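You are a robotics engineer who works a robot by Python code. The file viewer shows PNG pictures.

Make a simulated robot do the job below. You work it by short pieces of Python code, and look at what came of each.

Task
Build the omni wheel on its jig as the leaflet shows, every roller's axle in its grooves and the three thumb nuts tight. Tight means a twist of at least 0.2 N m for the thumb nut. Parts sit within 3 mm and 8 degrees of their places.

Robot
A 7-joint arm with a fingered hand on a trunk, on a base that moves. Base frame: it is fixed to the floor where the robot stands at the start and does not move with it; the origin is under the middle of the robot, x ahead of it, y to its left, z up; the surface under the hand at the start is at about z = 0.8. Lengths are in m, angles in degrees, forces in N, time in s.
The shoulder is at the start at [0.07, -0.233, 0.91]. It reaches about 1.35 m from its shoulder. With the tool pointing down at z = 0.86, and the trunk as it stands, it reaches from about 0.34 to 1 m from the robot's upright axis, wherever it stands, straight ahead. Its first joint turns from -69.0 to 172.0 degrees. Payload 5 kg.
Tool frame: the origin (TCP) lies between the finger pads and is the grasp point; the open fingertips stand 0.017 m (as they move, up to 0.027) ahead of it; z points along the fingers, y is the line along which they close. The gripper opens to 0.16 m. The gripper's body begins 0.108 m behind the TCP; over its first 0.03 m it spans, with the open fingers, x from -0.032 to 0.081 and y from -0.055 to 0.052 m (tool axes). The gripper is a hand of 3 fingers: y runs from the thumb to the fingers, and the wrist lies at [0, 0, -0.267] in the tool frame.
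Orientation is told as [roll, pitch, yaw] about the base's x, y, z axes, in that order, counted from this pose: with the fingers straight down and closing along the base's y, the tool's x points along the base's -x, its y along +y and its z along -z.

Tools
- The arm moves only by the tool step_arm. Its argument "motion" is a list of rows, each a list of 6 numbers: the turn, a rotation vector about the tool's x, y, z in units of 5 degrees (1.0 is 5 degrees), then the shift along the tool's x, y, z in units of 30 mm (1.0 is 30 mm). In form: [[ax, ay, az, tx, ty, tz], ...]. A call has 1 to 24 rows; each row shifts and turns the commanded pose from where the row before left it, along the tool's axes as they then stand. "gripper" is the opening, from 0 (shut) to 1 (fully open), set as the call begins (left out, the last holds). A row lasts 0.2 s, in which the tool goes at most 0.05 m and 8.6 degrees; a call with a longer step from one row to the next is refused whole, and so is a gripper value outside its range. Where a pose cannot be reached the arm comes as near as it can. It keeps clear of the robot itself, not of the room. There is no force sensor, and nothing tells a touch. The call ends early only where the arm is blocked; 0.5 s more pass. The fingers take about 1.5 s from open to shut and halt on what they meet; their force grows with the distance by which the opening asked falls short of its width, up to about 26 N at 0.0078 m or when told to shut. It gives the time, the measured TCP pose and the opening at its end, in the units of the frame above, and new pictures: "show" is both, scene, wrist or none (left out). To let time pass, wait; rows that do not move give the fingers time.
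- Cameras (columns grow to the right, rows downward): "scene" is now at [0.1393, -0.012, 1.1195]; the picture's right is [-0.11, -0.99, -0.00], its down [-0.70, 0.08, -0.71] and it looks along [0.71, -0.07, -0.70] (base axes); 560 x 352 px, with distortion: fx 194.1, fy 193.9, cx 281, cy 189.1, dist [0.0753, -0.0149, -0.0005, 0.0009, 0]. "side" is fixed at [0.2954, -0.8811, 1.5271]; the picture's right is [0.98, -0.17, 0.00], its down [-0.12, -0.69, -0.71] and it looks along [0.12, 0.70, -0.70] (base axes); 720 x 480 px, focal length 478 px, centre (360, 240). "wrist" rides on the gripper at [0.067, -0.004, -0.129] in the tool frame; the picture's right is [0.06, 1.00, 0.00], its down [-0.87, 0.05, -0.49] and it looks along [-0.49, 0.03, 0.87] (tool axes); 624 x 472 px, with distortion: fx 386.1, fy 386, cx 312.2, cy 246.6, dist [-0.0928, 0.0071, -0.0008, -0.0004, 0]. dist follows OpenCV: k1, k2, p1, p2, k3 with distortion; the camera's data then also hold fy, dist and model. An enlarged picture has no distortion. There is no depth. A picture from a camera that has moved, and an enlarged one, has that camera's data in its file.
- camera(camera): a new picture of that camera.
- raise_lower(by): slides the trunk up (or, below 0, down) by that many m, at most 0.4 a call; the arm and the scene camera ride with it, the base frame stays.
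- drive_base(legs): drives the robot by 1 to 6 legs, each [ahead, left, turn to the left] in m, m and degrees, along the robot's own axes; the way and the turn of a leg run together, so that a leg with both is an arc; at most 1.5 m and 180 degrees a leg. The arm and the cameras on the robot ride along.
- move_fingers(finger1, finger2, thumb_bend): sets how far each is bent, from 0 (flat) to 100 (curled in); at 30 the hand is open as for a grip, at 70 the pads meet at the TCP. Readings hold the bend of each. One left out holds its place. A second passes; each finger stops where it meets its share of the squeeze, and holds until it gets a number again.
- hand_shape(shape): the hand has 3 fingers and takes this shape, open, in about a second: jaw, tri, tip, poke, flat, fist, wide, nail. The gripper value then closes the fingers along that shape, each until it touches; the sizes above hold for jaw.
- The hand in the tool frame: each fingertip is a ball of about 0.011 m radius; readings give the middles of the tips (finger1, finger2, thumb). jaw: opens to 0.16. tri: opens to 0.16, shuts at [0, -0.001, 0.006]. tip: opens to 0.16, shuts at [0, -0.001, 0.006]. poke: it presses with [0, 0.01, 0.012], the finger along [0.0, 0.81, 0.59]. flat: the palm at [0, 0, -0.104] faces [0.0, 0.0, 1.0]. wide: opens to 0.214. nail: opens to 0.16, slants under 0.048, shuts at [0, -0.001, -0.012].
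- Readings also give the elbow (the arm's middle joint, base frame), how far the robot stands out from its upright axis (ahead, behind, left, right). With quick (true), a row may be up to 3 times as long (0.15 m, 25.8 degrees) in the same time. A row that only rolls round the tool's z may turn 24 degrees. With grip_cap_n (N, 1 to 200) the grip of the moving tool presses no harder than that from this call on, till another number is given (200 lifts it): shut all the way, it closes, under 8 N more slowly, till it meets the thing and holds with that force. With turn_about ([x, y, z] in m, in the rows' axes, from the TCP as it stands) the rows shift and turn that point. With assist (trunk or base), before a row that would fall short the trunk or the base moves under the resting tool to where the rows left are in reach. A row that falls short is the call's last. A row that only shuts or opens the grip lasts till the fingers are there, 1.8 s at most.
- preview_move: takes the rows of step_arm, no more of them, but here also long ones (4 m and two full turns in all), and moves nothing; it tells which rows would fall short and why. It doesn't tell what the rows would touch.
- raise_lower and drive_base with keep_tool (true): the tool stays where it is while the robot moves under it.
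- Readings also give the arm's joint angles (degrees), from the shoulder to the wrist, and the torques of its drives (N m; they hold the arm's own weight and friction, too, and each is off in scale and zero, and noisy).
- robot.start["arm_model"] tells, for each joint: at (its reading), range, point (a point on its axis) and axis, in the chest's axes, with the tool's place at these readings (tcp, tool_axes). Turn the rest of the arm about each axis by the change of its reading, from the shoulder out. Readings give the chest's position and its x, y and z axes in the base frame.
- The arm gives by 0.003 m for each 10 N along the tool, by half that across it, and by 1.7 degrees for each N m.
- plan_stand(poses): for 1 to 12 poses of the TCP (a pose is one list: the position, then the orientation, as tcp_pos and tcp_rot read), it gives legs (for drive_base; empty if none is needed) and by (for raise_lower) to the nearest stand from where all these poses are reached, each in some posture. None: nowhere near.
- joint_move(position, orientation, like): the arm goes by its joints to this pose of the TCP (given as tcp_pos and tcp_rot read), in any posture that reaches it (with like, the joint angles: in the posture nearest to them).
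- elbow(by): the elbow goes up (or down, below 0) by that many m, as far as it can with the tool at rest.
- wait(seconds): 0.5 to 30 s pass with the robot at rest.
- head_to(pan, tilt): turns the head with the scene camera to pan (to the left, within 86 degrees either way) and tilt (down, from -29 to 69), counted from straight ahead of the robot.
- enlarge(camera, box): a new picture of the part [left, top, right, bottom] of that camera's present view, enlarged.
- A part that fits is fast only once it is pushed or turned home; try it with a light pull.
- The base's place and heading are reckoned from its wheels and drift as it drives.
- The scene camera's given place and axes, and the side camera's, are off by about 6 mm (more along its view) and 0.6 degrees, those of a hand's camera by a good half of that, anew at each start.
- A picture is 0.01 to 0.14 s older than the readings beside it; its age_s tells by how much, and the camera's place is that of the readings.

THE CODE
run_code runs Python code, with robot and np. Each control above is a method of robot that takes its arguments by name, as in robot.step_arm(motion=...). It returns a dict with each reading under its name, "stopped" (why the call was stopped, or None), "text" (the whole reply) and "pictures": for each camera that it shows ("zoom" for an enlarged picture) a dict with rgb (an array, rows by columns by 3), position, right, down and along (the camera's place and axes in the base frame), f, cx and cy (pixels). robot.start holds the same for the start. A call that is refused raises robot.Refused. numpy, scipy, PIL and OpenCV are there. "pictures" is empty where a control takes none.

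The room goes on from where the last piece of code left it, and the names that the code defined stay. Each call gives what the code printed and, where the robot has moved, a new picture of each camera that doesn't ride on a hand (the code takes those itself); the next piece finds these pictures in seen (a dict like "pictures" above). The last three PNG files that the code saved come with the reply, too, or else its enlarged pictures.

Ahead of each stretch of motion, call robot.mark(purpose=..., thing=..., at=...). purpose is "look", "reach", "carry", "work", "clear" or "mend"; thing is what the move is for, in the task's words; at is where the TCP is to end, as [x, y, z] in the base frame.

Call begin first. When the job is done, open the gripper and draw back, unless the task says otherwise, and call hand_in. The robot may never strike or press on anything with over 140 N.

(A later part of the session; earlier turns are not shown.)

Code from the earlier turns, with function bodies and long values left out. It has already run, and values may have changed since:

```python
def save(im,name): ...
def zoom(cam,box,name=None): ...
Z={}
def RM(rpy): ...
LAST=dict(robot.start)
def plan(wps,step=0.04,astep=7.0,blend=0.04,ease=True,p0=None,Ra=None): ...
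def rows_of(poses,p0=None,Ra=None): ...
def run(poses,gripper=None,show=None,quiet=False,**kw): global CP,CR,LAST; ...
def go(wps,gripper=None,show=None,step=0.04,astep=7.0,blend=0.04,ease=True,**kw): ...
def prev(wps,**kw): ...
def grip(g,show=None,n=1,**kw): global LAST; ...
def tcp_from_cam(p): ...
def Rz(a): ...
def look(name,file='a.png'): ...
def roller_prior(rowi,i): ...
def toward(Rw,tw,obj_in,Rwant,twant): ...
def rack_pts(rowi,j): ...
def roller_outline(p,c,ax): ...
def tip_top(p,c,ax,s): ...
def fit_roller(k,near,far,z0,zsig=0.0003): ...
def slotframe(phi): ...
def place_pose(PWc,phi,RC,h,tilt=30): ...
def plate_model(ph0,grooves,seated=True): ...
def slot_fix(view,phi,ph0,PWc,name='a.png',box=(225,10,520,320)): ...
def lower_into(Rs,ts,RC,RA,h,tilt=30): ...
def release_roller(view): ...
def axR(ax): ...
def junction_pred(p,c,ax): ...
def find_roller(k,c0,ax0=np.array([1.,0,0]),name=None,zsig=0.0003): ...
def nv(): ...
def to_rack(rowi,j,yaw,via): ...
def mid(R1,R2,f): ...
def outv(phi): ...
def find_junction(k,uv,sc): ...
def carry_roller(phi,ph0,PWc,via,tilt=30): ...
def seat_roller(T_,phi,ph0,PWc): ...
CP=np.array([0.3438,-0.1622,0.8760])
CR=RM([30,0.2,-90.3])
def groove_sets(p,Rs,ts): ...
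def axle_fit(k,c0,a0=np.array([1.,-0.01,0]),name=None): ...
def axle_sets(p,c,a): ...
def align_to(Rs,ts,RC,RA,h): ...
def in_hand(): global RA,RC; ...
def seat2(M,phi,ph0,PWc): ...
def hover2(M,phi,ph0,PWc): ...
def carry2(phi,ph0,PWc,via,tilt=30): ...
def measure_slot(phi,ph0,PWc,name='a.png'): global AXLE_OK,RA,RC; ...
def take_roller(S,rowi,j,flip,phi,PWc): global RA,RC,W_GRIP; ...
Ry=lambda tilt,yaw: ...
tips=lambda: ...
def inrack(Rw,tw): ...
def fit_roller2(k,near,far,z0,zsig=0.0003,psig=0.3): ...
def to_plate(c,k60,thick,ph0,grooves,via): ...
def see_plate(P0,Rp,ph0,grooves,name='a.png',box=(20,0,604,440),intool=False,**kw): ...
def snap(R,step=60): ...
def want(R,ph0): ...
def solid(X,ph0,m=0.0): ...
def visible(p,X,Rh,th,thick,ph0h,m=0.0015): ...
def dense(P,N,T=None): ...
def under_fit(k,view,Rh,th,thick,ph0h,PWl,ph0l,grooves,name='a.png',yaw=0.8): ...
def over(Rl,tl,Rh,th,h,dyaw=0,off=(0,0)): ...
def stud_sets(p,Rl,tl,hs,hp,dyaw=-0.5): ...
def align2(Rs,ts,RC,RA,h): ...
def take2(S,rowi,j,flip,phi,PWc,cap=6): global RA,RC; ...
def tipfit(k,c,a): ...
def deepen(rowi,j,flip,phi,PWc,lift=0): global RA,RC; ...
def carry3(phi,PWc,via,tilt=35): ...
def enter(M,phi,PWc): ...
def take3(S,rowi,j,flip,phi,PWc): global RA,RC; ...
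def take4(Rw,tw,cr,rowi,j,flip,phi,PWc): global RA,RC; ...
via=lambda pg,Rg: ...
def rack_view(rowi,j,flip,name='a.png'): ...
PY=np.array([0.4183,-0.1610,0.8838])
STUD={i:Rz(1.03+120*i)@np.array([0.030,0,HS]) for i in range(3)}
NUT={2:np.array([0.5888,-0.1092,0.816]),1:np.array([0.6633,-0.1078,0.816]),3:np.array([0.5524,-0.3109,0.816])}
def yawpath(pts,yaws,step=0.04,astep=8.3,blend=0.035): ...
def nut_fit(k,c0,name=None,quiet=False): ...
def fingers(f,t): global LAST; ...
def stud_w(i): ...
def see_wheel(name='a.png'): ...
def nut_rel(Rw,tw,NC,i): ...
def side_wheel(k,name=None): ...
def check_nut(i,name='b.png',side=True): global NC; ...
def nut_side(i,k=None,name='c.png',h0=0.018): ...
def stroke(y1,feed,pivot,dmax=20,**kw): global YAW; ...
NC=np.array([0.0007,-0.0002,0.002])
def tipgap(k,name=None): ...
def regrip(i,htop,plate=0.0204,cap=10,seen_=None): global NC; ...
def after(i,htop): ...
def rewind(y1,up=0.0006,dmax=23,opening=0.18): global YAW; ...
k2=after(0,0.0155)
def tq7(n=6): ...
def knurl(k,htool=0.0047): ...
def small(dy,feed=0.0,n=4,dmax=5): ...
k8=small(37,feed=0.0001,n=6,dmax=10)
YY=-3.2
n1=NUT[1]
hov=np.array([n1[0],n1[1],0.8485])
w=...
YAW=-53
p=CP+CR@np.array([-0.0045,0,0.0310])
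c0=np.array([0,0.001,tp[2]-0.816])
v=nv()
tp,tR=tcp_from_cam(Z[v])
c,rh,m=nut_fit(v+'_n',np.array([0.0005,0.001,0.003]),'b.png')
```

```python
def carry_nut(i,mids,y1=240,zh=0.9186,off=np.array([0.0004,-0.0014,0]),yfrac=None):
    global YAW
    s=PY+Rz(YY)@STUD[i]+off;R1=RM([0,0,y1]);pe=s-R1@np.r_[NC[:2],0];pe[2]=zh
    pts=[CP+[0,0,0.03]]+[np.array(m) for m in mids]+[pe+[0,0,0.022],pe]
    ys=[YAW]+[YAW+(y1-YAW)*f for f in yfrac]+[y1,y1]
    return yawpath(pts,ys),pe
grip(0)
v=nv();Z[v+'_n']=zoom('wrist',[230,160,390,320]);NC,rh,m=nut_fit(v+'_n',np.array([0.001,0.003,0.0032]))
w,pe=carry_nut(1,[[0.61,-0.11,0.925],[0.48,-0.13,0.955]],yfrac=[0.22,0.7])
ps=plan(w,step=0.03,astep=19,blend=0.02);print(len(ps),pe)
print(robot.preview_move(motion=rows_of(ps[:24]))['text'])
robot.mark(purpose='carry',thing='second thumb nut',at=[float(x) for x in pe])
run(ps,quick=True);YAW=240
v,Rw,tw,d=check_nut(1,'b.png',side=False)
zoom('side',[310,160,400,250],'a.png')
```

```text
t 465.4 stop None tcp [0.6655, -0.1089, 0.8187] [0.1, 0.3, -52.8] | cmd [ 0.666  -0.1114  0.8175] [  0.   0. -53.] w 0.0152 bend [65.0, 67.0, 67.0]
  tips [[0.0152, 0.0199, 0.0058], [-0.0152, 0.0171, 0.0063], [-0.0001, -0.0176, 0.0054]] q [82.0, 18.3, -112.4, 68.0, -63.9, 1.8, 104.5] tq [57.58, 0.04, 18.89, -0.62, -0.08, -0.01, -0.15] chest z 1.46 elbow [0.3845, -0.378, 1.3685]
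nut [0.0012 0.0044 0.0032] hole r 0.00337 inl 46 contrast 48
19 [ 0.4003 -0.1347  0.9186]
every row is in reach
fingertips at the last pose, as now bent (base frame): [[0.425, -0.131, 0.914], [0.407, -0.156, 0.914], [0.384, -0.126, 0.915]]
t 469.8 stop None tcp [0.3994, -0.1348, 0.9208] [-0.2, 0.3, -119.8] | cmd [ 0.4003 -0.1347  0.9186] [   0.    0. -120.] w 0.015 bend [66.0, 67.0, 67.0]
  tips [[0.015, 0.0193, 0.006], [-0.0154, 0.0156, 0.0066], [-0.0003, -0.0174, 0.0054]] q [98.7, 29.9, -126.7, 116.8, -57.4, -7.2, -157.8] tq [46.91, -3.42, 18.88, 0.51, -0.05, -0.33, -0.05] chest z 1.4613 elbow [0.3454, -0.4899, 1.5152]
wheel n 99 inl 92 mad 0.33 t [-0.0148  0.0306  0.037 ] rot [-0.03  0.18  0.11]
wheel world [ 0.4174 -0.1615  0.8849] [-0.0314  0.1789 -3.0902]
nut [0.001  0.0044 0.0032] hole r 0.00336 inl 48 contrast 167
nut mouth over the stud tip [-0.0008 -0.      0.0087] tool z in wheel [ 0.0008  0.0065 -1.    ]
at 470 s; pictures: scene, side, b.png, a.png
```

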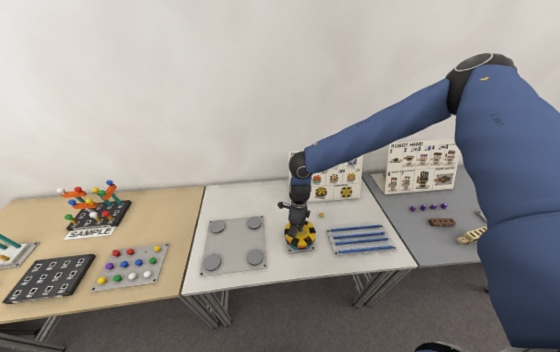

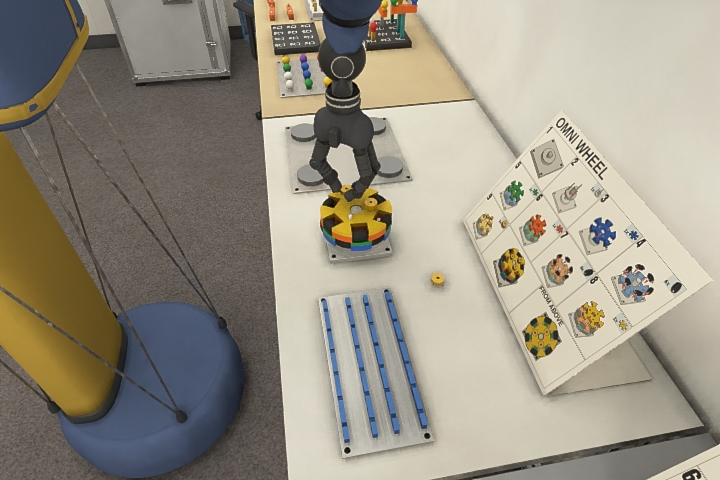

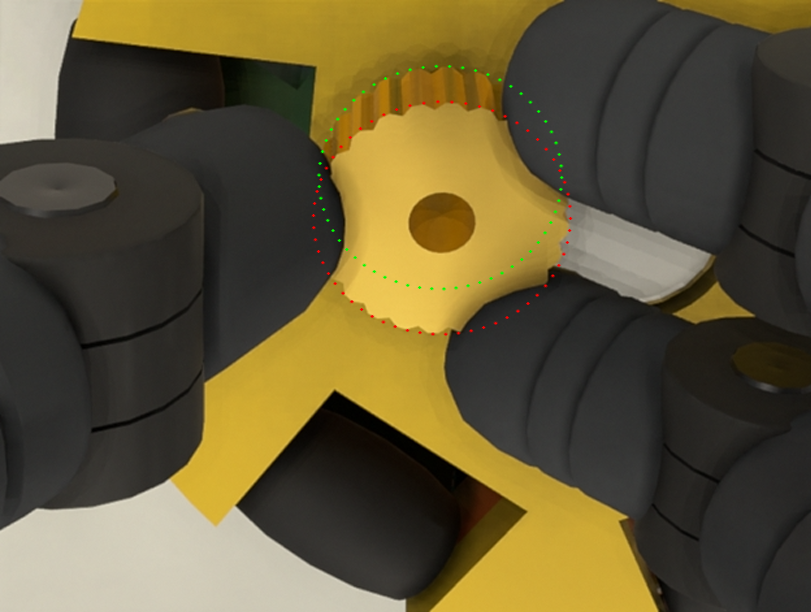

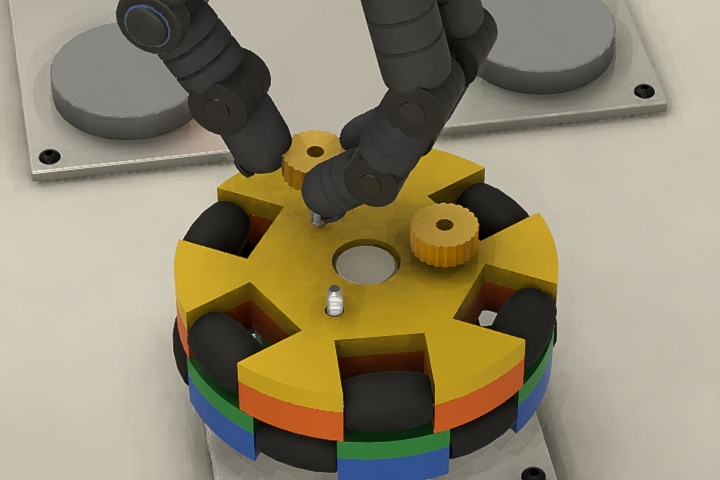

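```python
p=CP+np.array([0.0008,0,-0.005]);pe=p-[0,0,0.0100]
robot.mark(purpose='carry',thing='second thumb nut',at=[float(x) for x in pe])
go([(p,CR),(pe,CR)],step=0.005,blend=0.002)
v,Rw,tw,d=check_nut(1,'b.png',side=False);print('plate',(tw+Rw@np.r_[STUD[1][:2],0])[2])
zoom('side',[310,160,400,250],'a.png');save(tipgap(v+'_n'),'c.png');kk=[v+'_n']
```

```text
t 471.1 stop None tcp [0.3997, -0.1348, 0.9046] [-0.3, 0.3, -119.8] | cmd [ 0.4011 -0.1347  0.9036] [   0.    0. -120.] w 0.0131 bend [67.0, 68.0, 67.0]
  tips [[0.0147, 0.0176, 0.0057], [-0.0162, 0.0149, 0.0048], [-0.0001, -0.0152, 0.0044]] q [97.4, 29.6, -127.0, 115.7, -56.7, -8.0, -158.6] tq [48.74, 0.13, 17.81, -0.02, 0.1, -1.14, 0.03] chest z 1.4613 elbow [0.3535, -0.4842, 1.5024]
wheel n 86 inl 80 mad 0.3 t [-0.0153  0.0298  0.022 ] rot [-0.05  0.18  0.04]
wheel world [ 0.4167 -0.1617  0.8845] [-0.0533  0.1771 -3.1562]
nut [0.0008 0.0044 0.0032] hole r 0.00338 inl 48 contrast 217
nut mouth over the stud tip [ 0.     -0.     -0.0063] tool z in wheel [ 0.0006  0.0084 -1.    ]
plate 0.022221262806348327
at 471 s; pictures: scene, side, b.png, a.png, c.png
```

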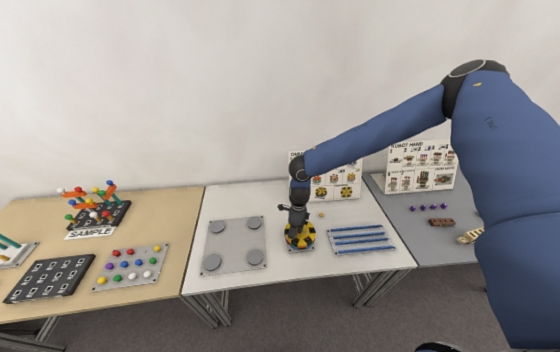

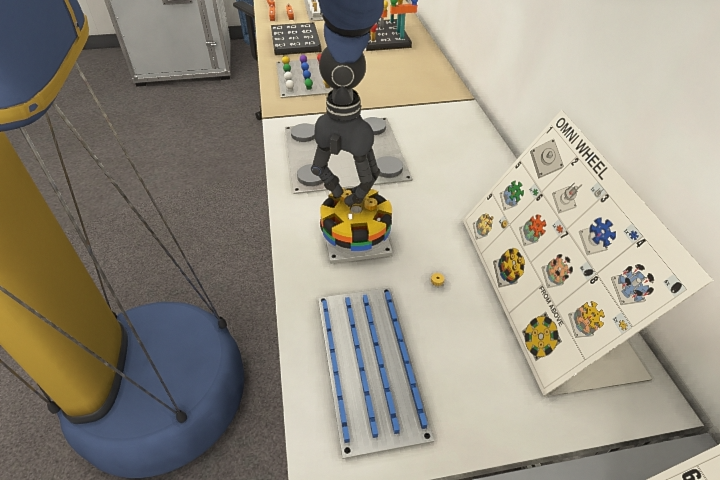

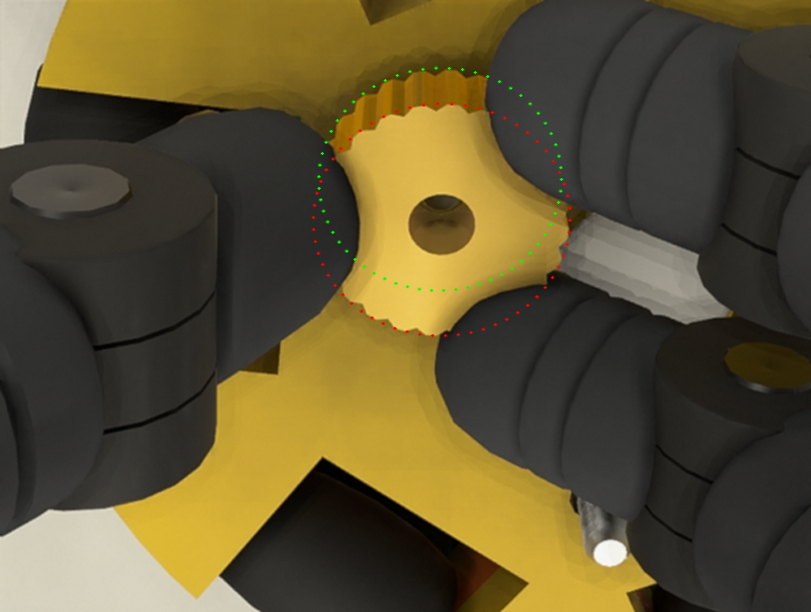

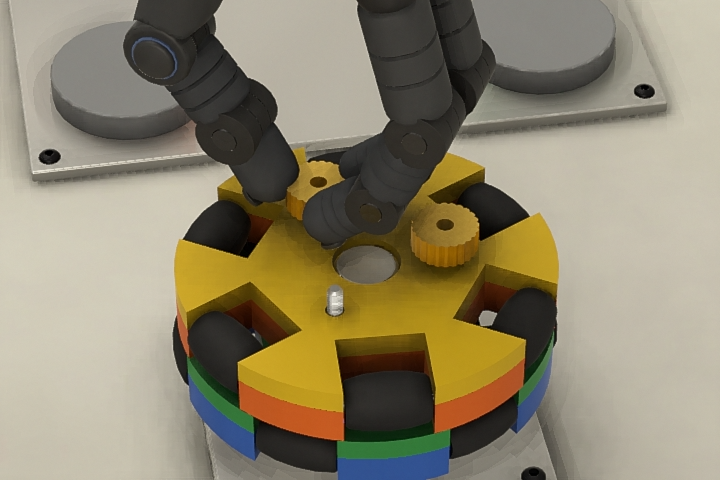

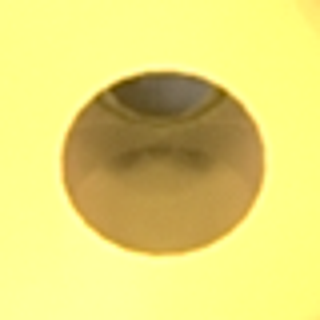

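```python
def stroke(y1,feed,pivot,dmax=20,pre=0.0,**kw):
    global YAW
    c=CP+CR@pivot;N=max(2,int(np.ceil(abs(y1-YAW)/dmax+0.9)));w=np.ones(N);w[0]=0.55;w[-1]=0.55;f=np.cumsum(w)/w.sum();ps=[]
    for x in f: R=Rz((y1-YAW)*x)@CR;ps.append((c-[0,0,pre+feed*x]-R@pivot,R))
    r=run(ps,quick=True,**kw);YAW=y1;return r
print(LAST["joints allow a turn about the tool's z of"])
robot.mark(purpose='work',thing='second thumb nut',at=[0.404,-0.136,0.902])
r=stroke(-91,0.0007,NC,pre=0.0012)
print(LAST["joints allow a turn about the tool's z of"])
kk.append(after(1,0.0182))
save(np.hstack([tipgap(k) for k in kk]),'c.png')
```

```text
[330.0, -20.0]
t 475.1 stop None tcp [0.3998, -0.1366, 0.9061] [-0.1, 0.2, -91.0] | cmd [ 0.4009 -0.1369  0.9017] [  0.   0. -91.] w 0.0115 bend [67.0, 68.0, 68.0]
  tips [[0.0147, 0.0176, 0.0057], [-0.0148, 0.0148, 0.006], [0.0005, -0.0155, 0.0056]] q [83.9, 35.7, -107.3, 114.7, -72.8, -13.3, 168.8] tq [45.99, 1.11, 20.12, 2.4, -0.08, -0.96, 0.19] chest z 1.4588 elbow [0.3227, -0.5327, 1.3958]
[0.0, -350.0]
wheel n 82 inl 77 mad 0.28 t [-0.0255  0.0192  0.0209] rot [-0.03  0.04  0.09]
wheel world [ 0.4166 -0.162   0.8844] [-0.0303  0.0435 -3.1115]
nut [0.0009 0.0047 0.0028] hole r 0.00337 inl 48 contrast 221
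plate 0.021 stud [0.0008 0.0047 0.0107]
at 475 s; pictures: scene, side, b.png, a.png, c.png
```

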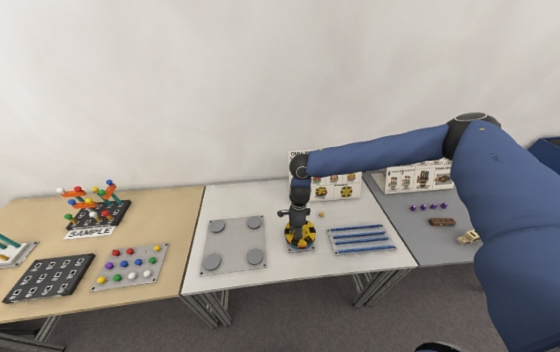

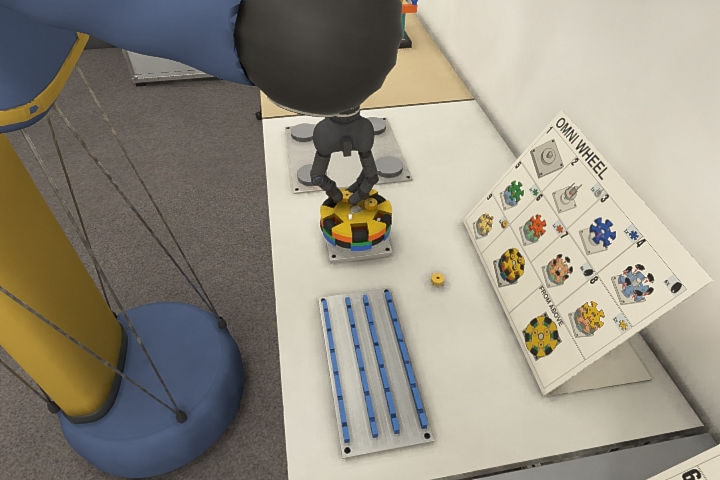

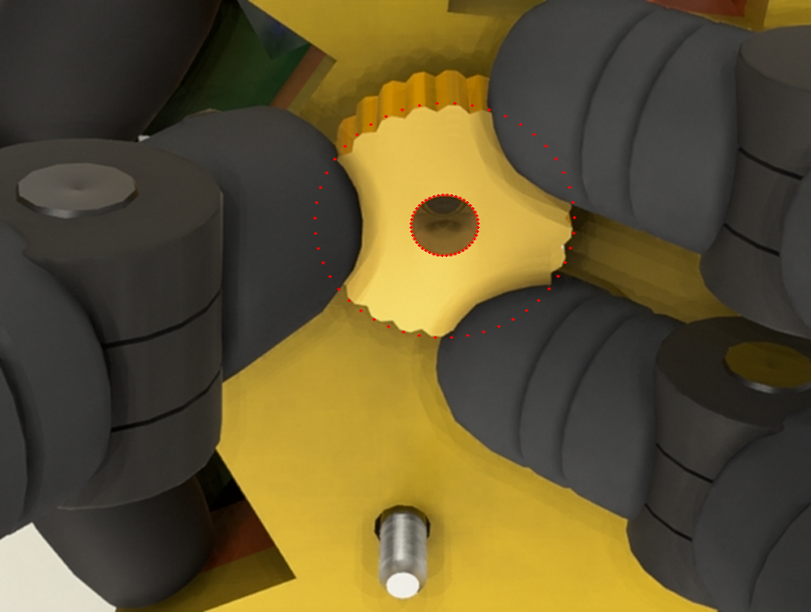

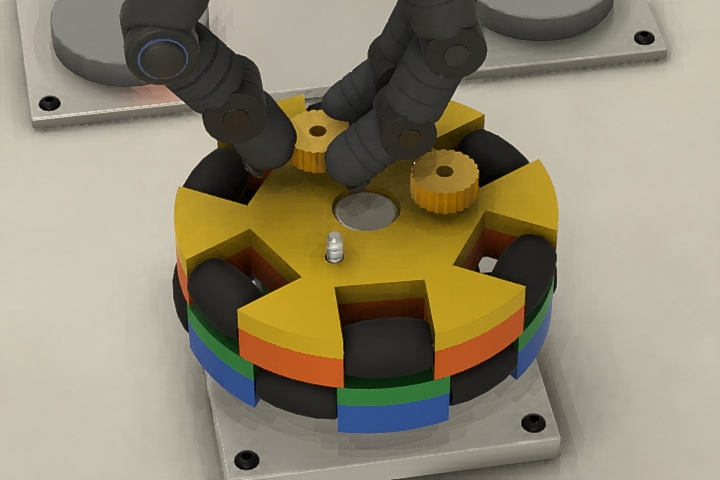

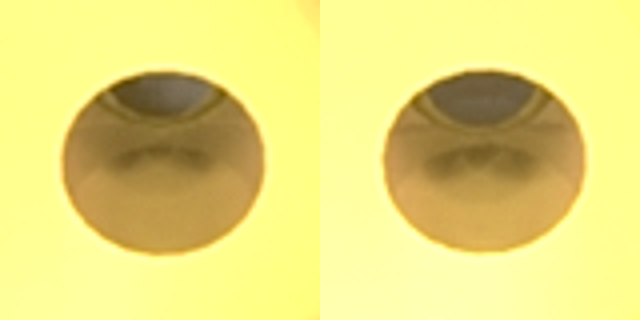

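```python
def rewind(y1,up=0.0008,lift=0.009,dmax=23):
    global YAW
    op=0.145+2*abs(NC[1]-0.0015)/0.16;c=CP+CR@NC;pv=np.array([0.0005,0.0012,NC[2]])
    N=max(2,int(np.ceil(abs(y1-YAW)/dmax+0.9)));w=np.ones(N);w[0]=0.45;w[-1]=0.55;f=np.cumsum(w)/w.sum()
    ps=[(c+[0,0,lift*0.7]-CR@pv,CR)]
    for x in f:
        R=Rz((y1-YAW)*x)@CR;ps.append((c+[0,0,lift if x<0.999 else lift*0.7]-R@pv,R))
    ps.append((c+[0,0,up]-R@pv,R))
    r=run(ps,gripper=op,quick=True);YAW=y1;return r
rewind(248)
v,Rw,tw,n=see_wheel(None);print('stud',tw+Rw@STUD[1]);zoom('wrist',[230,160,390,320],'b.png');zoom('side',[310,170,400,260],'a.png')
```

```text
t 480.1 stop None tcp [0.4031, -0.1362, 0.9054] [-0.2, 0.2, -112.0] | cmd [ 0.404  -0.1362  0.9025] [   0.    0. -112.] w 0.0303 bend [63.0, 63.0, 62.0]
  tips [[0.0162, 0.0247, 0.0061], [-0.0144, 0.0247, 0.006], [-0.0003, -0.0272, 0.0056]] q [100.3, 27.8, -131.1, 115.7, -53.2, -6.4, -165.6] tq [46.27, -0.66, 17.77, 2.23, 0.05, -0.41, 0.01] chest z 1.4583 elbow [0.3571, -0.4716, 1.5258]
wheel n 86 inl 79 mad 0.35 t [-0.0185  0.0234  0.0215] rot [-0.08  0.05  0.15]
wheel world [ 0.4175 -0.162   0.8847] [-0.0773  0.0503 -3.0512]
stud [0.0009 0.0004 0.0113]
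at 480 s; pictures: scene, side, b.png, a.png
```

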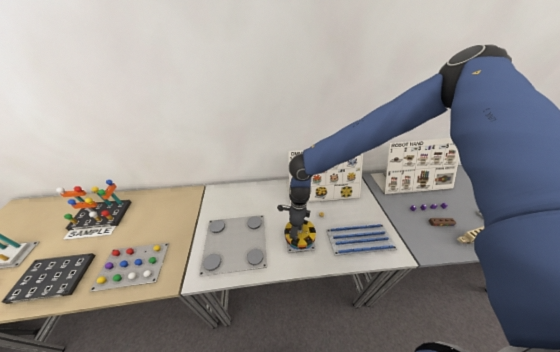

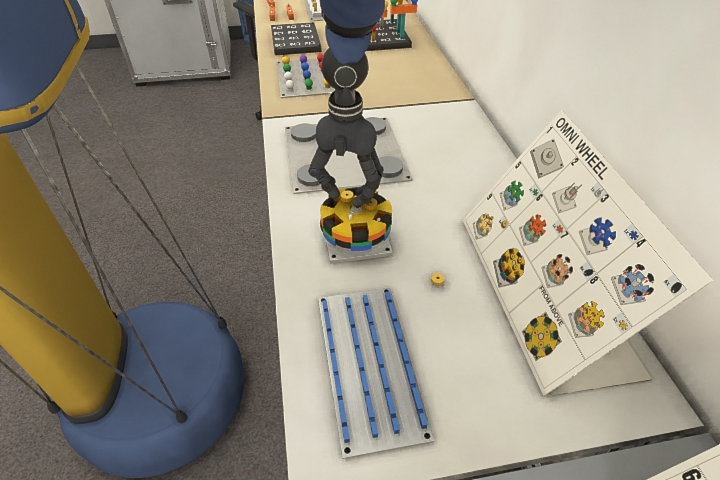

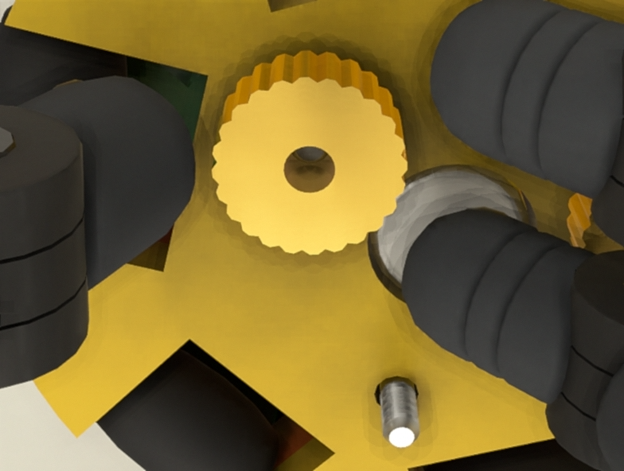

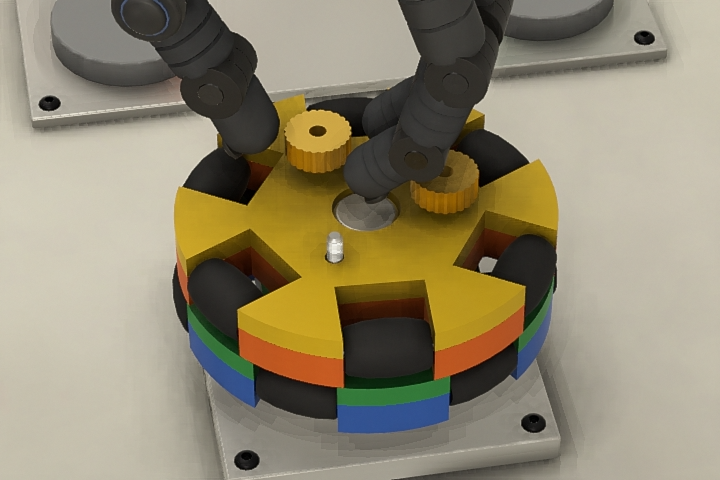

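```python
k0=regrip(1,0.0181,plate=0.0212,seen_=(v,Rw,tw,n))
stroke(-86,0.0010,NC)
kk.append(after(1,0.0172))
rewind(246,up=0.0003)
k0=regrip(1,0.0172,plate=0.0207)
stroke(-86,0.0010,NC)
kk.append(after(1,0.0163))
save(np.hstack([tipgap(k) for k in kk[-3:]]),'c.png')
```

```text
stud in tool [0.0009 0.0004 0.0113] plate 0.0216
t 482.1 stop None tcp [0.4039, -0.1368, 0.9052] [-0.1, 0.2, -112.0] | cmd [ 0.4042 -0.1358  0.9021] [   0.    0. -112.] w 0.0181 bend [67.0, 68.0, 64.0]
  tips [[0.0152, 0.0154, 0.0058], [-0.0152, 0.015, 0.0053], [0.0002, -0.0228, 0.0036]] q [100.2, 27.7, -131.1, 115.6, -53.2, -6.5, -165.6] tq [47.41, -2.31, 17.9, 3.47, 0.03, -0.04, 0.04] chest z 1.4592 elbow [0.3535, -0.4695, 1.5264]
wheel n 81 inl 73 mad 0.35 t [-0.0189  0.0231  0.0205] rot [-0.03  0.05  0.01]
wheel world [ 0.4178 -0.161   0.8839] [-0.0274  0.0466 -3.19  ]
nut [0.0004 0.0001 0.0025] hole r 0.00337 inl 48 contrast 250
plate 0.0206 stud [0.0005 0.0001 0.0103]
t 486.1 stop None tcp [0.4038, -0.1357, 0.9034] [0.0, 0.5, -86.1] | cmd [ 0.4044 -0.1359  0.9011] [  0.   0. -86.] w 0.0148 bend [69.0, 69.0, 64.0]
  tips [[0.0149, 0.0133, 0.0062], [-0.0141, 0.0127, 0.0067], [-0.0003, -0.0215, 0.0038]] q [83.3, 35.8, -106.6, 114.0, -72.8, -13.4, 162.9] tq [45.01, 3.07, 19.1, 2.91, -0.78, -1.25, -0.13] chest z 1.4583 elbow [0.3199, -0.5319, 1.3932]
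wheel n 85 inl 79 mad 0.31 t [-0.0276  0.0122  0.0195] rot [ 0.    0.03 -0.2 ]
wheel world [ 0.4178 -0.1623  0.8852] [ 0.0019  0.03   -3.3974]
nut [-0.      0.0001  0.0025] hole r 0.00338 inl 48 contrast 231
plate 0.0197 stud [-0.0001  0.0001  0.0094]
t 490.2 stop None tcp [0.4022, -0.1361, 0.9019] [-0.2, 0.1, -113.9] | cmd [ 0.4032 -0.1354  0.9014] [   0.    0. -114.] w 0.025 bend [64.0, 64.0, 64.0]
  tips [[0.015, 0.0226, 0.0059], [-0.0152, 0.0238, 0.0062], [-0.0006, -0.0251, 0.0045]] q [98.8, 28.4, -129.4, 115.4, -54.7, -7.3, -164.1] tq [47.78, -0.89, 17.9, 3.94, 0.16, -0.47, 0.11] chest z 1.4615 elbow [0.3567, -0.4776, 1.5126]
wheel n 83 inl 75 mad 0.33 t [-0.0183  0.0245  0.019 ] rot [-0.13  0.08  1.58]
wheel world [ 0.4145 -0.1629  0.884 ] [-0.1323  0.0799 -1.6173]
stud in tool [-0.0004  0.0004  0.0089] plate 0.0192
t 491.6 stop None tcp [0.4023, -0.1378, 0.9046] [-0.1, 0.1, -114.0] | cmd [ 0.4029 -0.1361  0.9029] [   0.    0. -114.] w 0.0157 bend [67.0, 68.0, 65.0]
  tips [[0.0152, 0.0158, 0.0055], [-0.015, 0.0147, 0.0063], [0.0003, -0.023, 0.0041]] q [98.9, 28.6, -129.4, 115.6, -54.8, -7.2, -164.0] tq [45.71, -2.51, 17.74, 3.03, -0.11, -0.36, -0.15] chest z 1.4615 elbow [0.3547, -0.4784, 1.5148]
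wheel n 85 inl 77 mad 0.34 t [-0.017   0.0243  0.0205] rot [-0.04  0.03  1.51]
wheel world [ 0.4159 -0.1622  0.8832] [-0.043   0.0343 -1.6928]
nut [0.0008 0.0002 0.0034] hole r 0.00338 inl 48 contrast 252
plate 0.0206 stud [0.0009 0.0002 0.0103]
t 495.7 stop None tcp [0.4026, -0.1374, 0.9034] [0.3, 0.3, -86.0] | cmd [ 0.4032 -0.1363  0.9019] [  0.   0. -86.] w 0.015 bend [68.0, 69.0, 65.0]
  tips [[0.015, 0.0148, 0.0061], [-0.0145, 0.0128, 0.0058], [0.0003, -0.021, 0.0045]] q [84.7, 35.4, -108.7, 114.4, -71.6, -13.2, 163.7] tq [45.96, 1.29, 21.06, 5.59, 0.08, -0.63, -0.1] chest z 1.4584 elbow [0.3248, -0.5325, 1.405]
wheel n 84 inl 80 mad 0.27 t [-0.0268  0.0131  0.0191] rot [0.   0.08 0.74]
wheel world [ 0.416  -0.1626  0.8845] [ 0.0046  0.0753 -2.4643]
nut [0.0006 0.0007 0.0029] hole r 0.00337 inl 48 contrast 238
plate 0.0192 stud [0.0005 0.0006 0.0089]
at 496 s; pictures: scene, side, b.png, a.png, c.png
```

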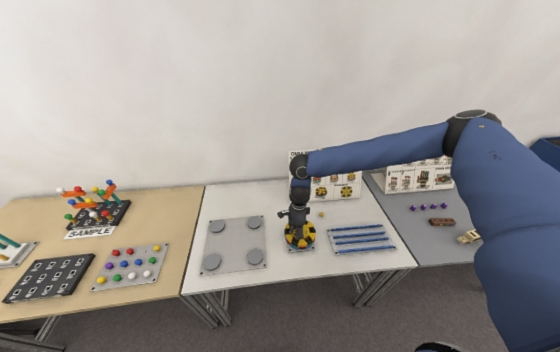

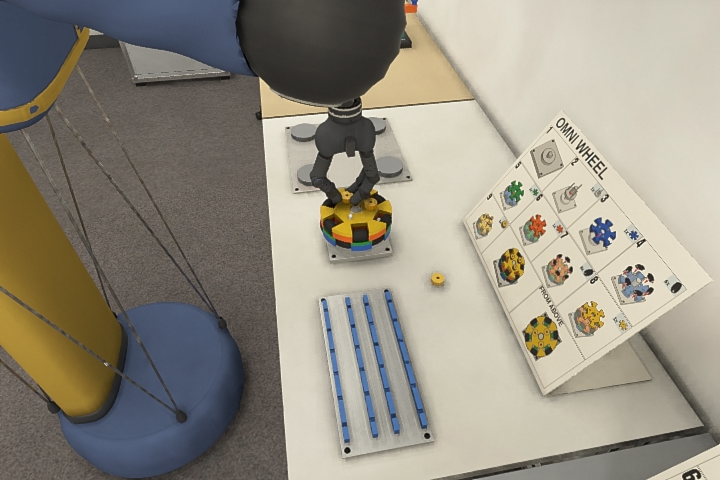

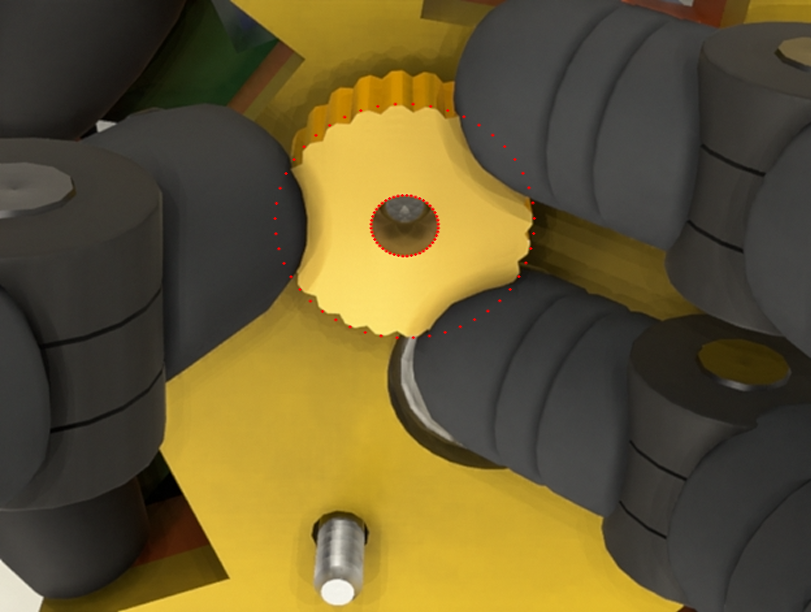

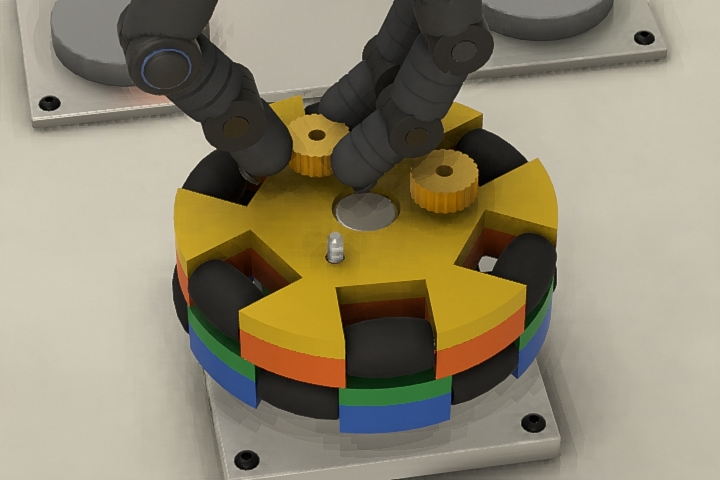

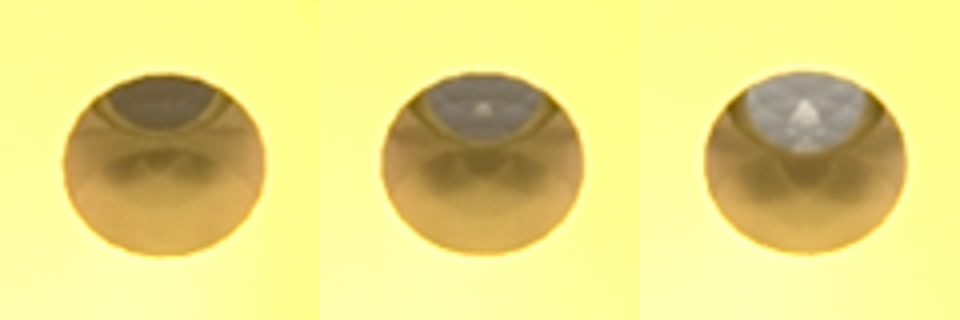

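```python
def rewind(y1,up=0.0008,lift=0.009,dmax=23):
    global YAW
    op=0.155+2*max(0,abs(NC[1]-0.0012)-0.0005)/0.16;c=CP+CR@NC;pv=np.array([0.0005,0.0010,NC[2]])
    N=max(2,int(np.ceil(abs(y1-YAW)/dmax+0.9)));w=np.ones(N);w[0]=0.45;w[-1]=0.55;f=np.cumsum(w)/w.sum()
    ps=[(CP+[0,0,lift*0.5],CR)]
    for x in f:
        R=Rz((y1-YAW)*x)@CR;ps.append((c+[0,0,lift if x<0.999 else lift*0.7]-R@pv,R))
    ps.append((c+[0,0,up]-R@pv,R))
    r=run(ps,gripper=op,quick=True);YAW=y1;return r
rewind(246,up=0.0010)
k0=regrip(1,0.0163,plate=0.0203)
stroke(-86,0.0006,NC)
kk.append(after(1,0.0155))
save(np.hstack([tipgap(k) for k in [k2,kk[-1]]]),'c.png')
```

```text
t 499.8 stop None tcp [0.4015, -0.1347, 0.906] [-0.3, -0.1, -114.1] | cmd [ 0.4023 -0.1355  0.9029] [   0.    0. -114.] w 0.0261 bend [64.0, 64.0, 63.0]
  tips [[0.015, 0.0236, 0.0064], [-0.0149, 0.0232, 0.0051], [-0.0003, -0.0241, 0.0038]] q [101.1, 27.0, -132.3, 116.0, -52.3, -6.3, -162.9] tq [46.86, 0.12, 15.9, 1.85, -0.11, -0.46, 0.03] chest z 1.4579 elbow [0.3563, -0.4657, 1.5304]
wheel n 87 inl 78 mad 0.37 t [-0.0175  0.026   0.0209] rot [-0.02  0.11  0.76]
wheel world [ 0.4168 -0.1601  0.8847] [-0.02    0.1116 -2.436 ]
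stud in tool [0.0008 0.0022 0.0107] plate 0.021
t 501.6 stop None tcp [0.4018, -0.1369, 0.903] [-0.3, 0.0, -114.2] | cmd [ 0.4024 -0.1352  0.9021] [   0.    0. -114.] w 0.0176 bend [67.0, 67.0, 65.0]
  tips [[0.0149, 0.0171, 0.0061], [-0.0153, 0.0154, 0.0062], [0.0002, -0.0209, 0.0042]] q [100.9, 26.9, -132.3, 115.8, -52.2, -6.3, -162.9] tq [47.73, -1.66, 17.82, 2.18, 0.0, -0.19, 0.12] chest z 1.4579 elbow [0.3582, -0.466, 1.5301]
wheel n 84 inl 76 mad 0.36 t [-0.0179  0.0253  0.0196] rot [-0.08  0.09  0.72]
wheel world [ 0.4179 -0.1616  0.884 ] [-0.0753  0.0952 -2.4827]
nut [0.0001 0.0014 0.0034] hole r 0.00338 inl 48 contrast 263
plate 0.0197 stud [0.0003 0.0014 0.0094]
t 505.7 stop None tcp [0.4015, -0.1355, 0.9033] [0.1, 0.2, -86.3] | cmd [ 0.4024 -0.1359  0.9015] [  0.   0. -86.] w 0.016 bend [68.0, 68.0, 65.0]
  tips [[0.0148, 0.0153, 0.0063], [-0.0153, 0.015, 0.0065], [0.0002, -0.0204, 0.0044]] q [83.7, 35.5, -107.6, 114.2, -72.4, -13.6, 163.7] tq [46.63, 3.6, 19.75, 4.91, -0.94, -0.63, -0.17] chest z 1.4631 elbow [0.3184, -0.531, 1.3973]
wheel n 82 inl 78 mad 0.29 t [-0.0277  0.0142  0.019 ] rot [0.05 0.07 0.21]
wheel world [ 0.4168 -0.1631  0.8841] [ 0.0469  0.0654 -2.9861]
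nut [-0.0003  0.0019  0.0035] hole r 0.00337 inl 48 contrast 231
plate 0.019 stud [-0.0004  0.0019  0.0087]
at 506 s; pictures: scene, side, b.png, a.png, c.png
```

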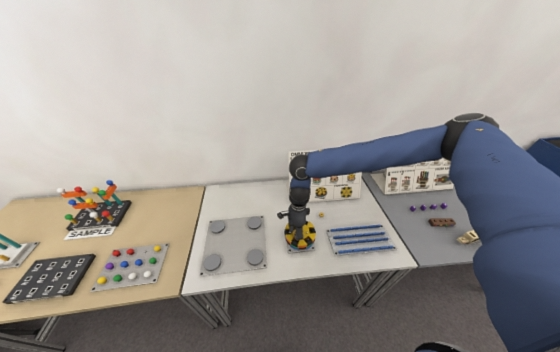

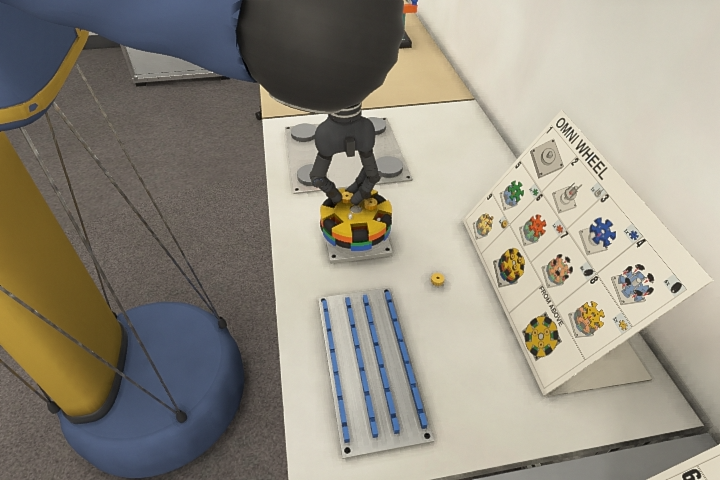

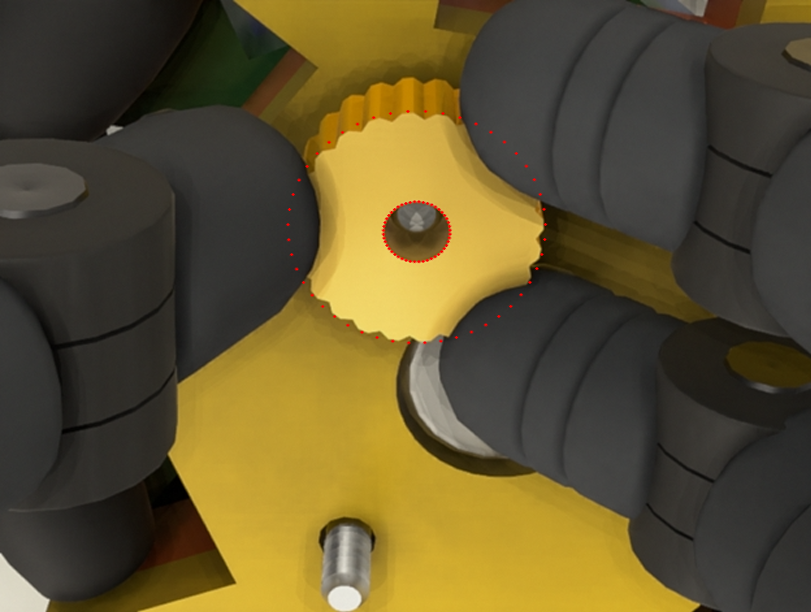

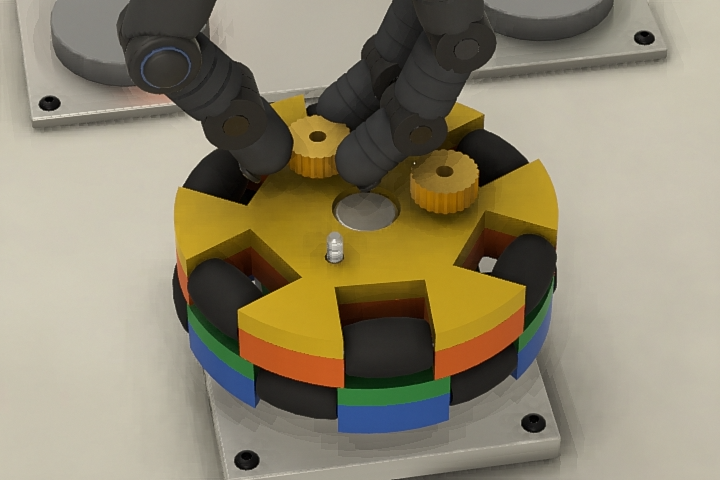

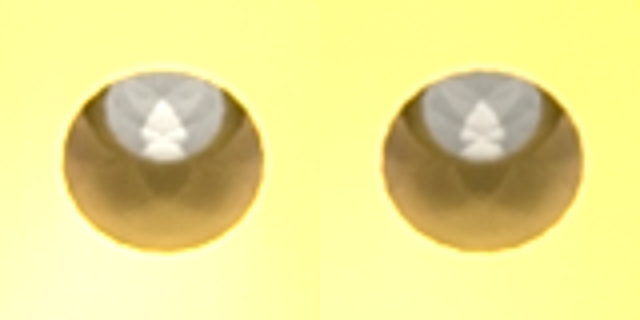

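```python
rewind(248,up=0.0006)
k0=regrip(1,0.0155,plate=0.0198,cap=26)
print(knurl(k0))
stroke(-22,0.0008,NC,dmax=18)
tq7(4)
kk.append(after(1,0.015));print(knurl(kk[-1]))
save(np.hstack([tipgap(k) for k in [k8,k,kk[-1]]]),'c.png')
```

```text
t 509.9 stop None tcp [0.4011, -0.135, 0.9026] [-0.1, 0.1, -112.0] | cmd [ 0.4027 -0.1357  0.9021] [   0.    0. -112.] w 0.0266 bend [64.0, 64.0, 63.0]
  tips [[0.0151, 0.0237, 0.0053], [-0.015, 0.0225, 0.0061], [0.0003, -0.0244, 0.0047]] q [99.9, 27.5, -131.2, 115.6, -53.0, -6.9, -165.5] tq [47.25, -1.23, 17.13, 1.68, -0.12, -0.43, -0.16] chest z 1.4636 elbow [0.3538, -0.4702, 1.5279]
wheel n 86 inl 79 mad 0.38 t [-0.0189  0.0247  0.0197] rot [-0.05  0.05  0.5 ]
wheel world [ 0.4168 -0.162   0.8848] [-0.0509  0.0461 -2.7017]
stud in tool [0.0003 0.0016 0.0095] plate 0.0198
t 512.4 stop None tcp [0.402, -0.1349, 0.9042] [-0.2, 0.1, -112.0] | cmd [ 0.4027 -0.1358  0.9021] [   0.    0. -112.] w 0.0157 bend [67.0, 69.0, 65.0]
  tips [[0.0152, 0.0168, 0.0064], [-0.0146, 0.0129, 0.0053], [-0.0005, -0.0196, 0.0049]] q [99.9, 27.5, -131.2, 115.6, -53.1, -6.9, -165.4] tq [48.52, -2.33, 19.15, 1.79, 0.9, -0.39, 0.1] chest z 1.4636 elbow [0.3538, -0.4702, 1.5279]
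wheel n 80 inl 73 mad 0.39 t [-0.0181  0.0248  0.0196] rot [-0.05  0.05  0.31]
wheel world [ 0.4165 -0.1613  0.8844] [-0.0503  0.0517 -2.889 ]
nut [0.0011 0.0017 0.0041] hole r 0.00337 inl 48 contrast 255
plate 0.0196 stud [0.0011 0.0017 0.0093]
(-1.5, 33.5, 283)
t 515.9 stop None tcp [0.4053, -0.1371, 0.9036] [0.1, -0.1, -22.3] | cmd [ 0.4051 -0.1374  0.9013] [  0.   0. -22.] w 0.0153 bend [67.0, 69.0, 65.0]
  tips [[0.0152, 0.0168, 0.0064], [-0.0146, 0.0129, 0.0053], [-0.0001, -0.019, 0.0037]] q [84.0, 35.5, -107.7, 114.1, -72.4, -13.4, 99.5] tq [43.09, -0.77, 19.5, 4.79, 0.4, 0.44, -0.08] chest z 1.4594 elbow [0.3225, -0.5307, 1.3998]
wrist torque 0.155 +- 0.072 [-0.08, 0.16, 0.26, 0.28]
wheel n 88 inl 80 mad 0.29 t [-0.0216 -0.0171  0.0192] rot [-0.   -0.15  0.06]
wheel world [ 0.4171 -0.1615  0.884 ] [-0.0038 -0.1482 -3.1447]
nut [0.0014 0.0022 0.0043] hole r 0.00336 inl 48 contrast 163
plate 0.0193 stud [0.0014 0.0022 0.009 ]
(-6.56, 22.8, 235)
at 517 s; pictures: scene, side, b.png, a.png, c.png
```

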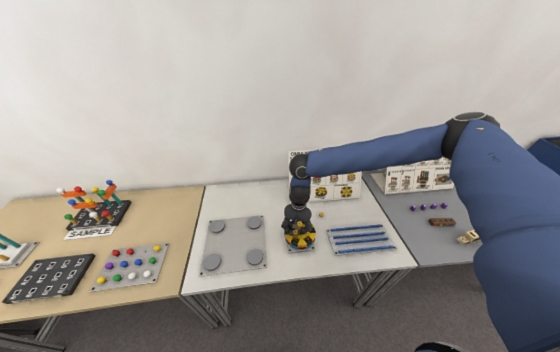

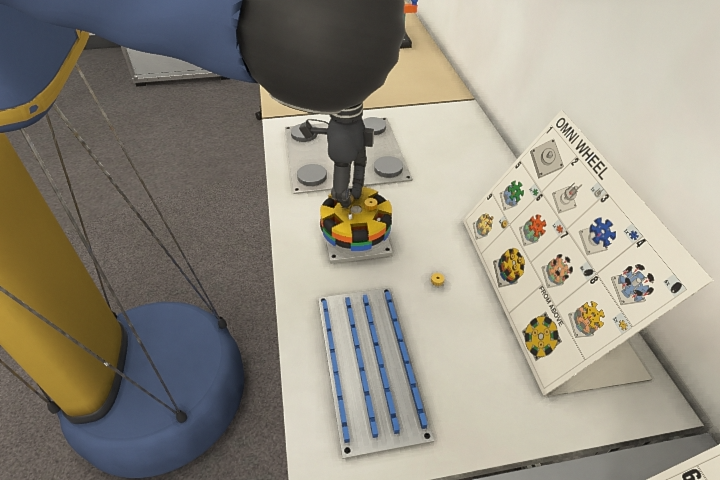

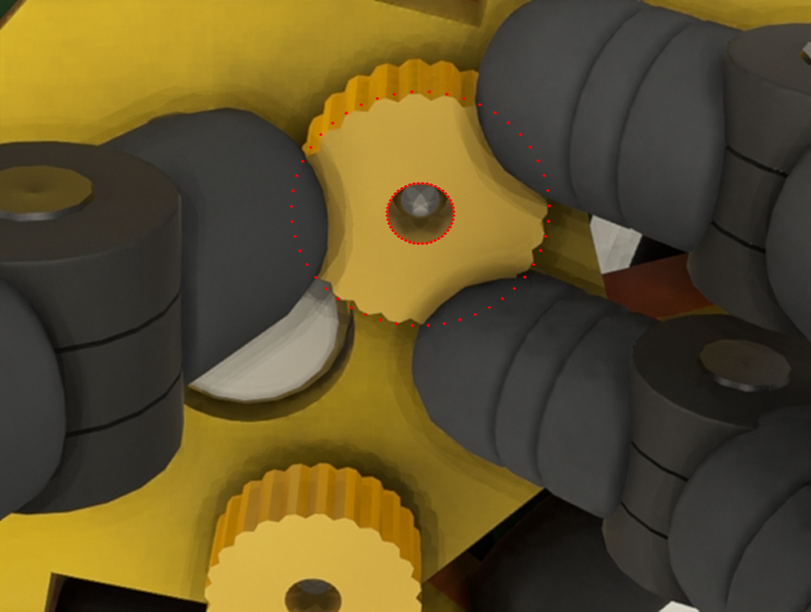

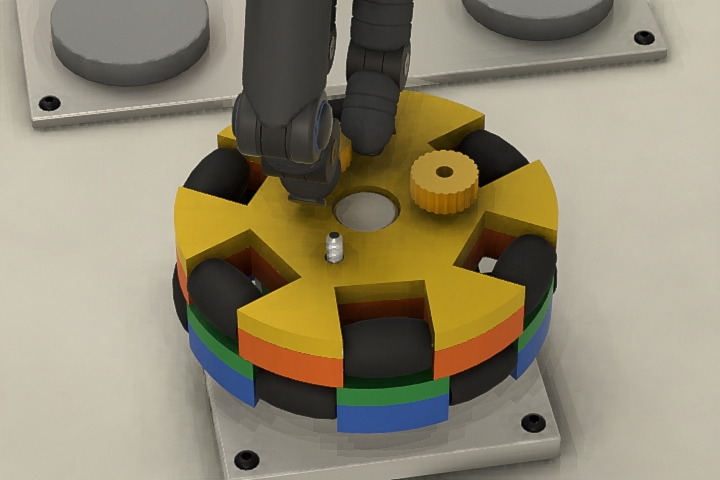

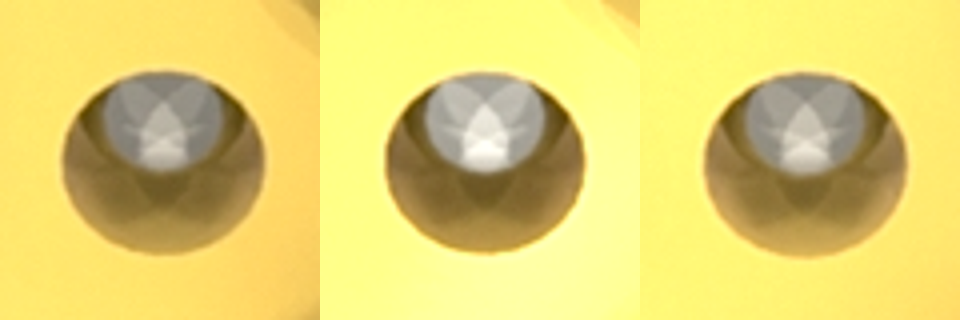

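```python
NC=np.array([0.0014,0.0022,0.0043])
kk.append(small(40,feed=0.0,n=5,dmax=9))
```

```text
t 518.9 stop None tcp [0.4016, -0.1345, 0.9036] [0.0, 0.2, -61.8] | cmd [ 0.4033 -0.1371  0.9013] [  0.   0. -62.] w 0.0156 bend [70.0, 68.0, 65.0]
  tips [[0.0149, 0.0115, 0.0045], [-0.0149, 0.0145, 0.0062], [0.0002, -0.0181, 0.0029]] q [84.3, 35.3, -108.0, 114.3, -72.4, -13.0, 139.6] tq [44.12, 4.53, 18.2, 1.7, -0.84, -1.14, 0.15] chest z 1.4588 elbow [0.3248, -0.5302, 1.4004]
wrist torque 0.216 +- 0.045 [0.15, 0.26, 0.23, 0.37, 0.07]
yaw -62 knurl (-6.29, 24.1, 178)
at 521 s; pictures: scene, side, b.png
```

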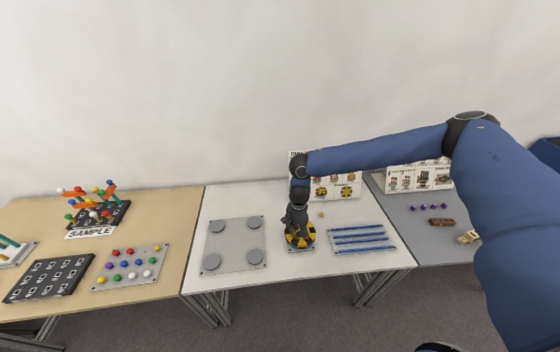

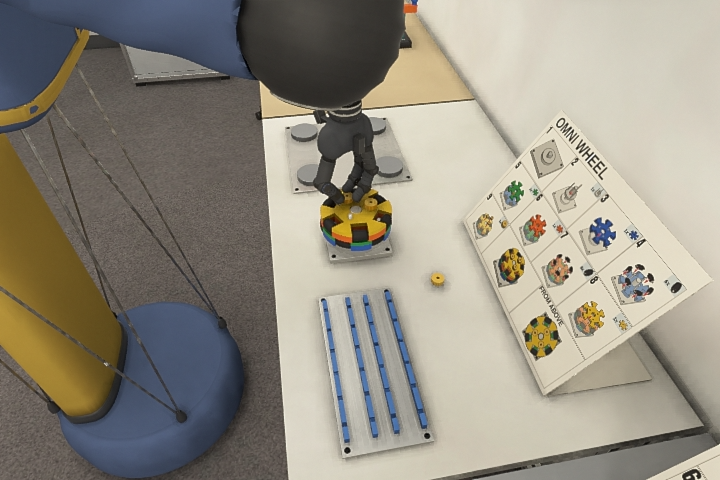

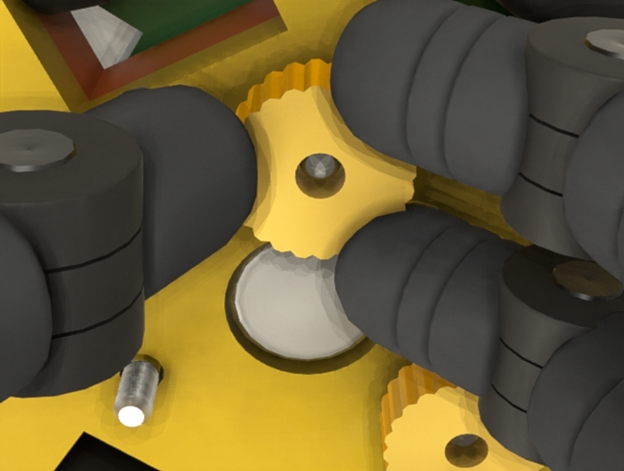

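```python
NC=np.array([0.0003,0.0022,0.0043])
kk.append(small(22,feed=0.0004,n=5,dmax=8))
save(np.hstack([tipgap(k) for k in [k,kk[-3],kk[-1]]]),'c.png');zoom('side',[310,170,400,260],'a.png')
```

```text
t 522.0 stop None tcp [0.4021, -0.1346, 0.9047] [-0.3, 0.5, -83.4] | cmd [ 0.403  -0.1364  0.9009] [  0.   0. -84.] w 0.0145 bend [70.0, 68.0, 65.0]
  tips [[0.0149, 0.0115, 0.0045], [-0.0149, 0.0145, 0.0062], [-0.0004, -0.0185, 0.0025]] q [83.1, 35.7, -106.3, 114.1, -73.4, -13.2, 160.6] tq [42.35, 3.03, 17.6, 1.91, -1.1, -1.07, 0.32] chest z 1.4588 elbow [0.3195, -0.5306, 1.3913]
wrist torque 0.406 +- 0.038 [0.32, 0.47, 0.52, 0.42, 0.3]
yaw -84 knurl (3.57, 25.7, 192)
at 524 s; pictures: scene, side, b.png, c.png, a.png
```

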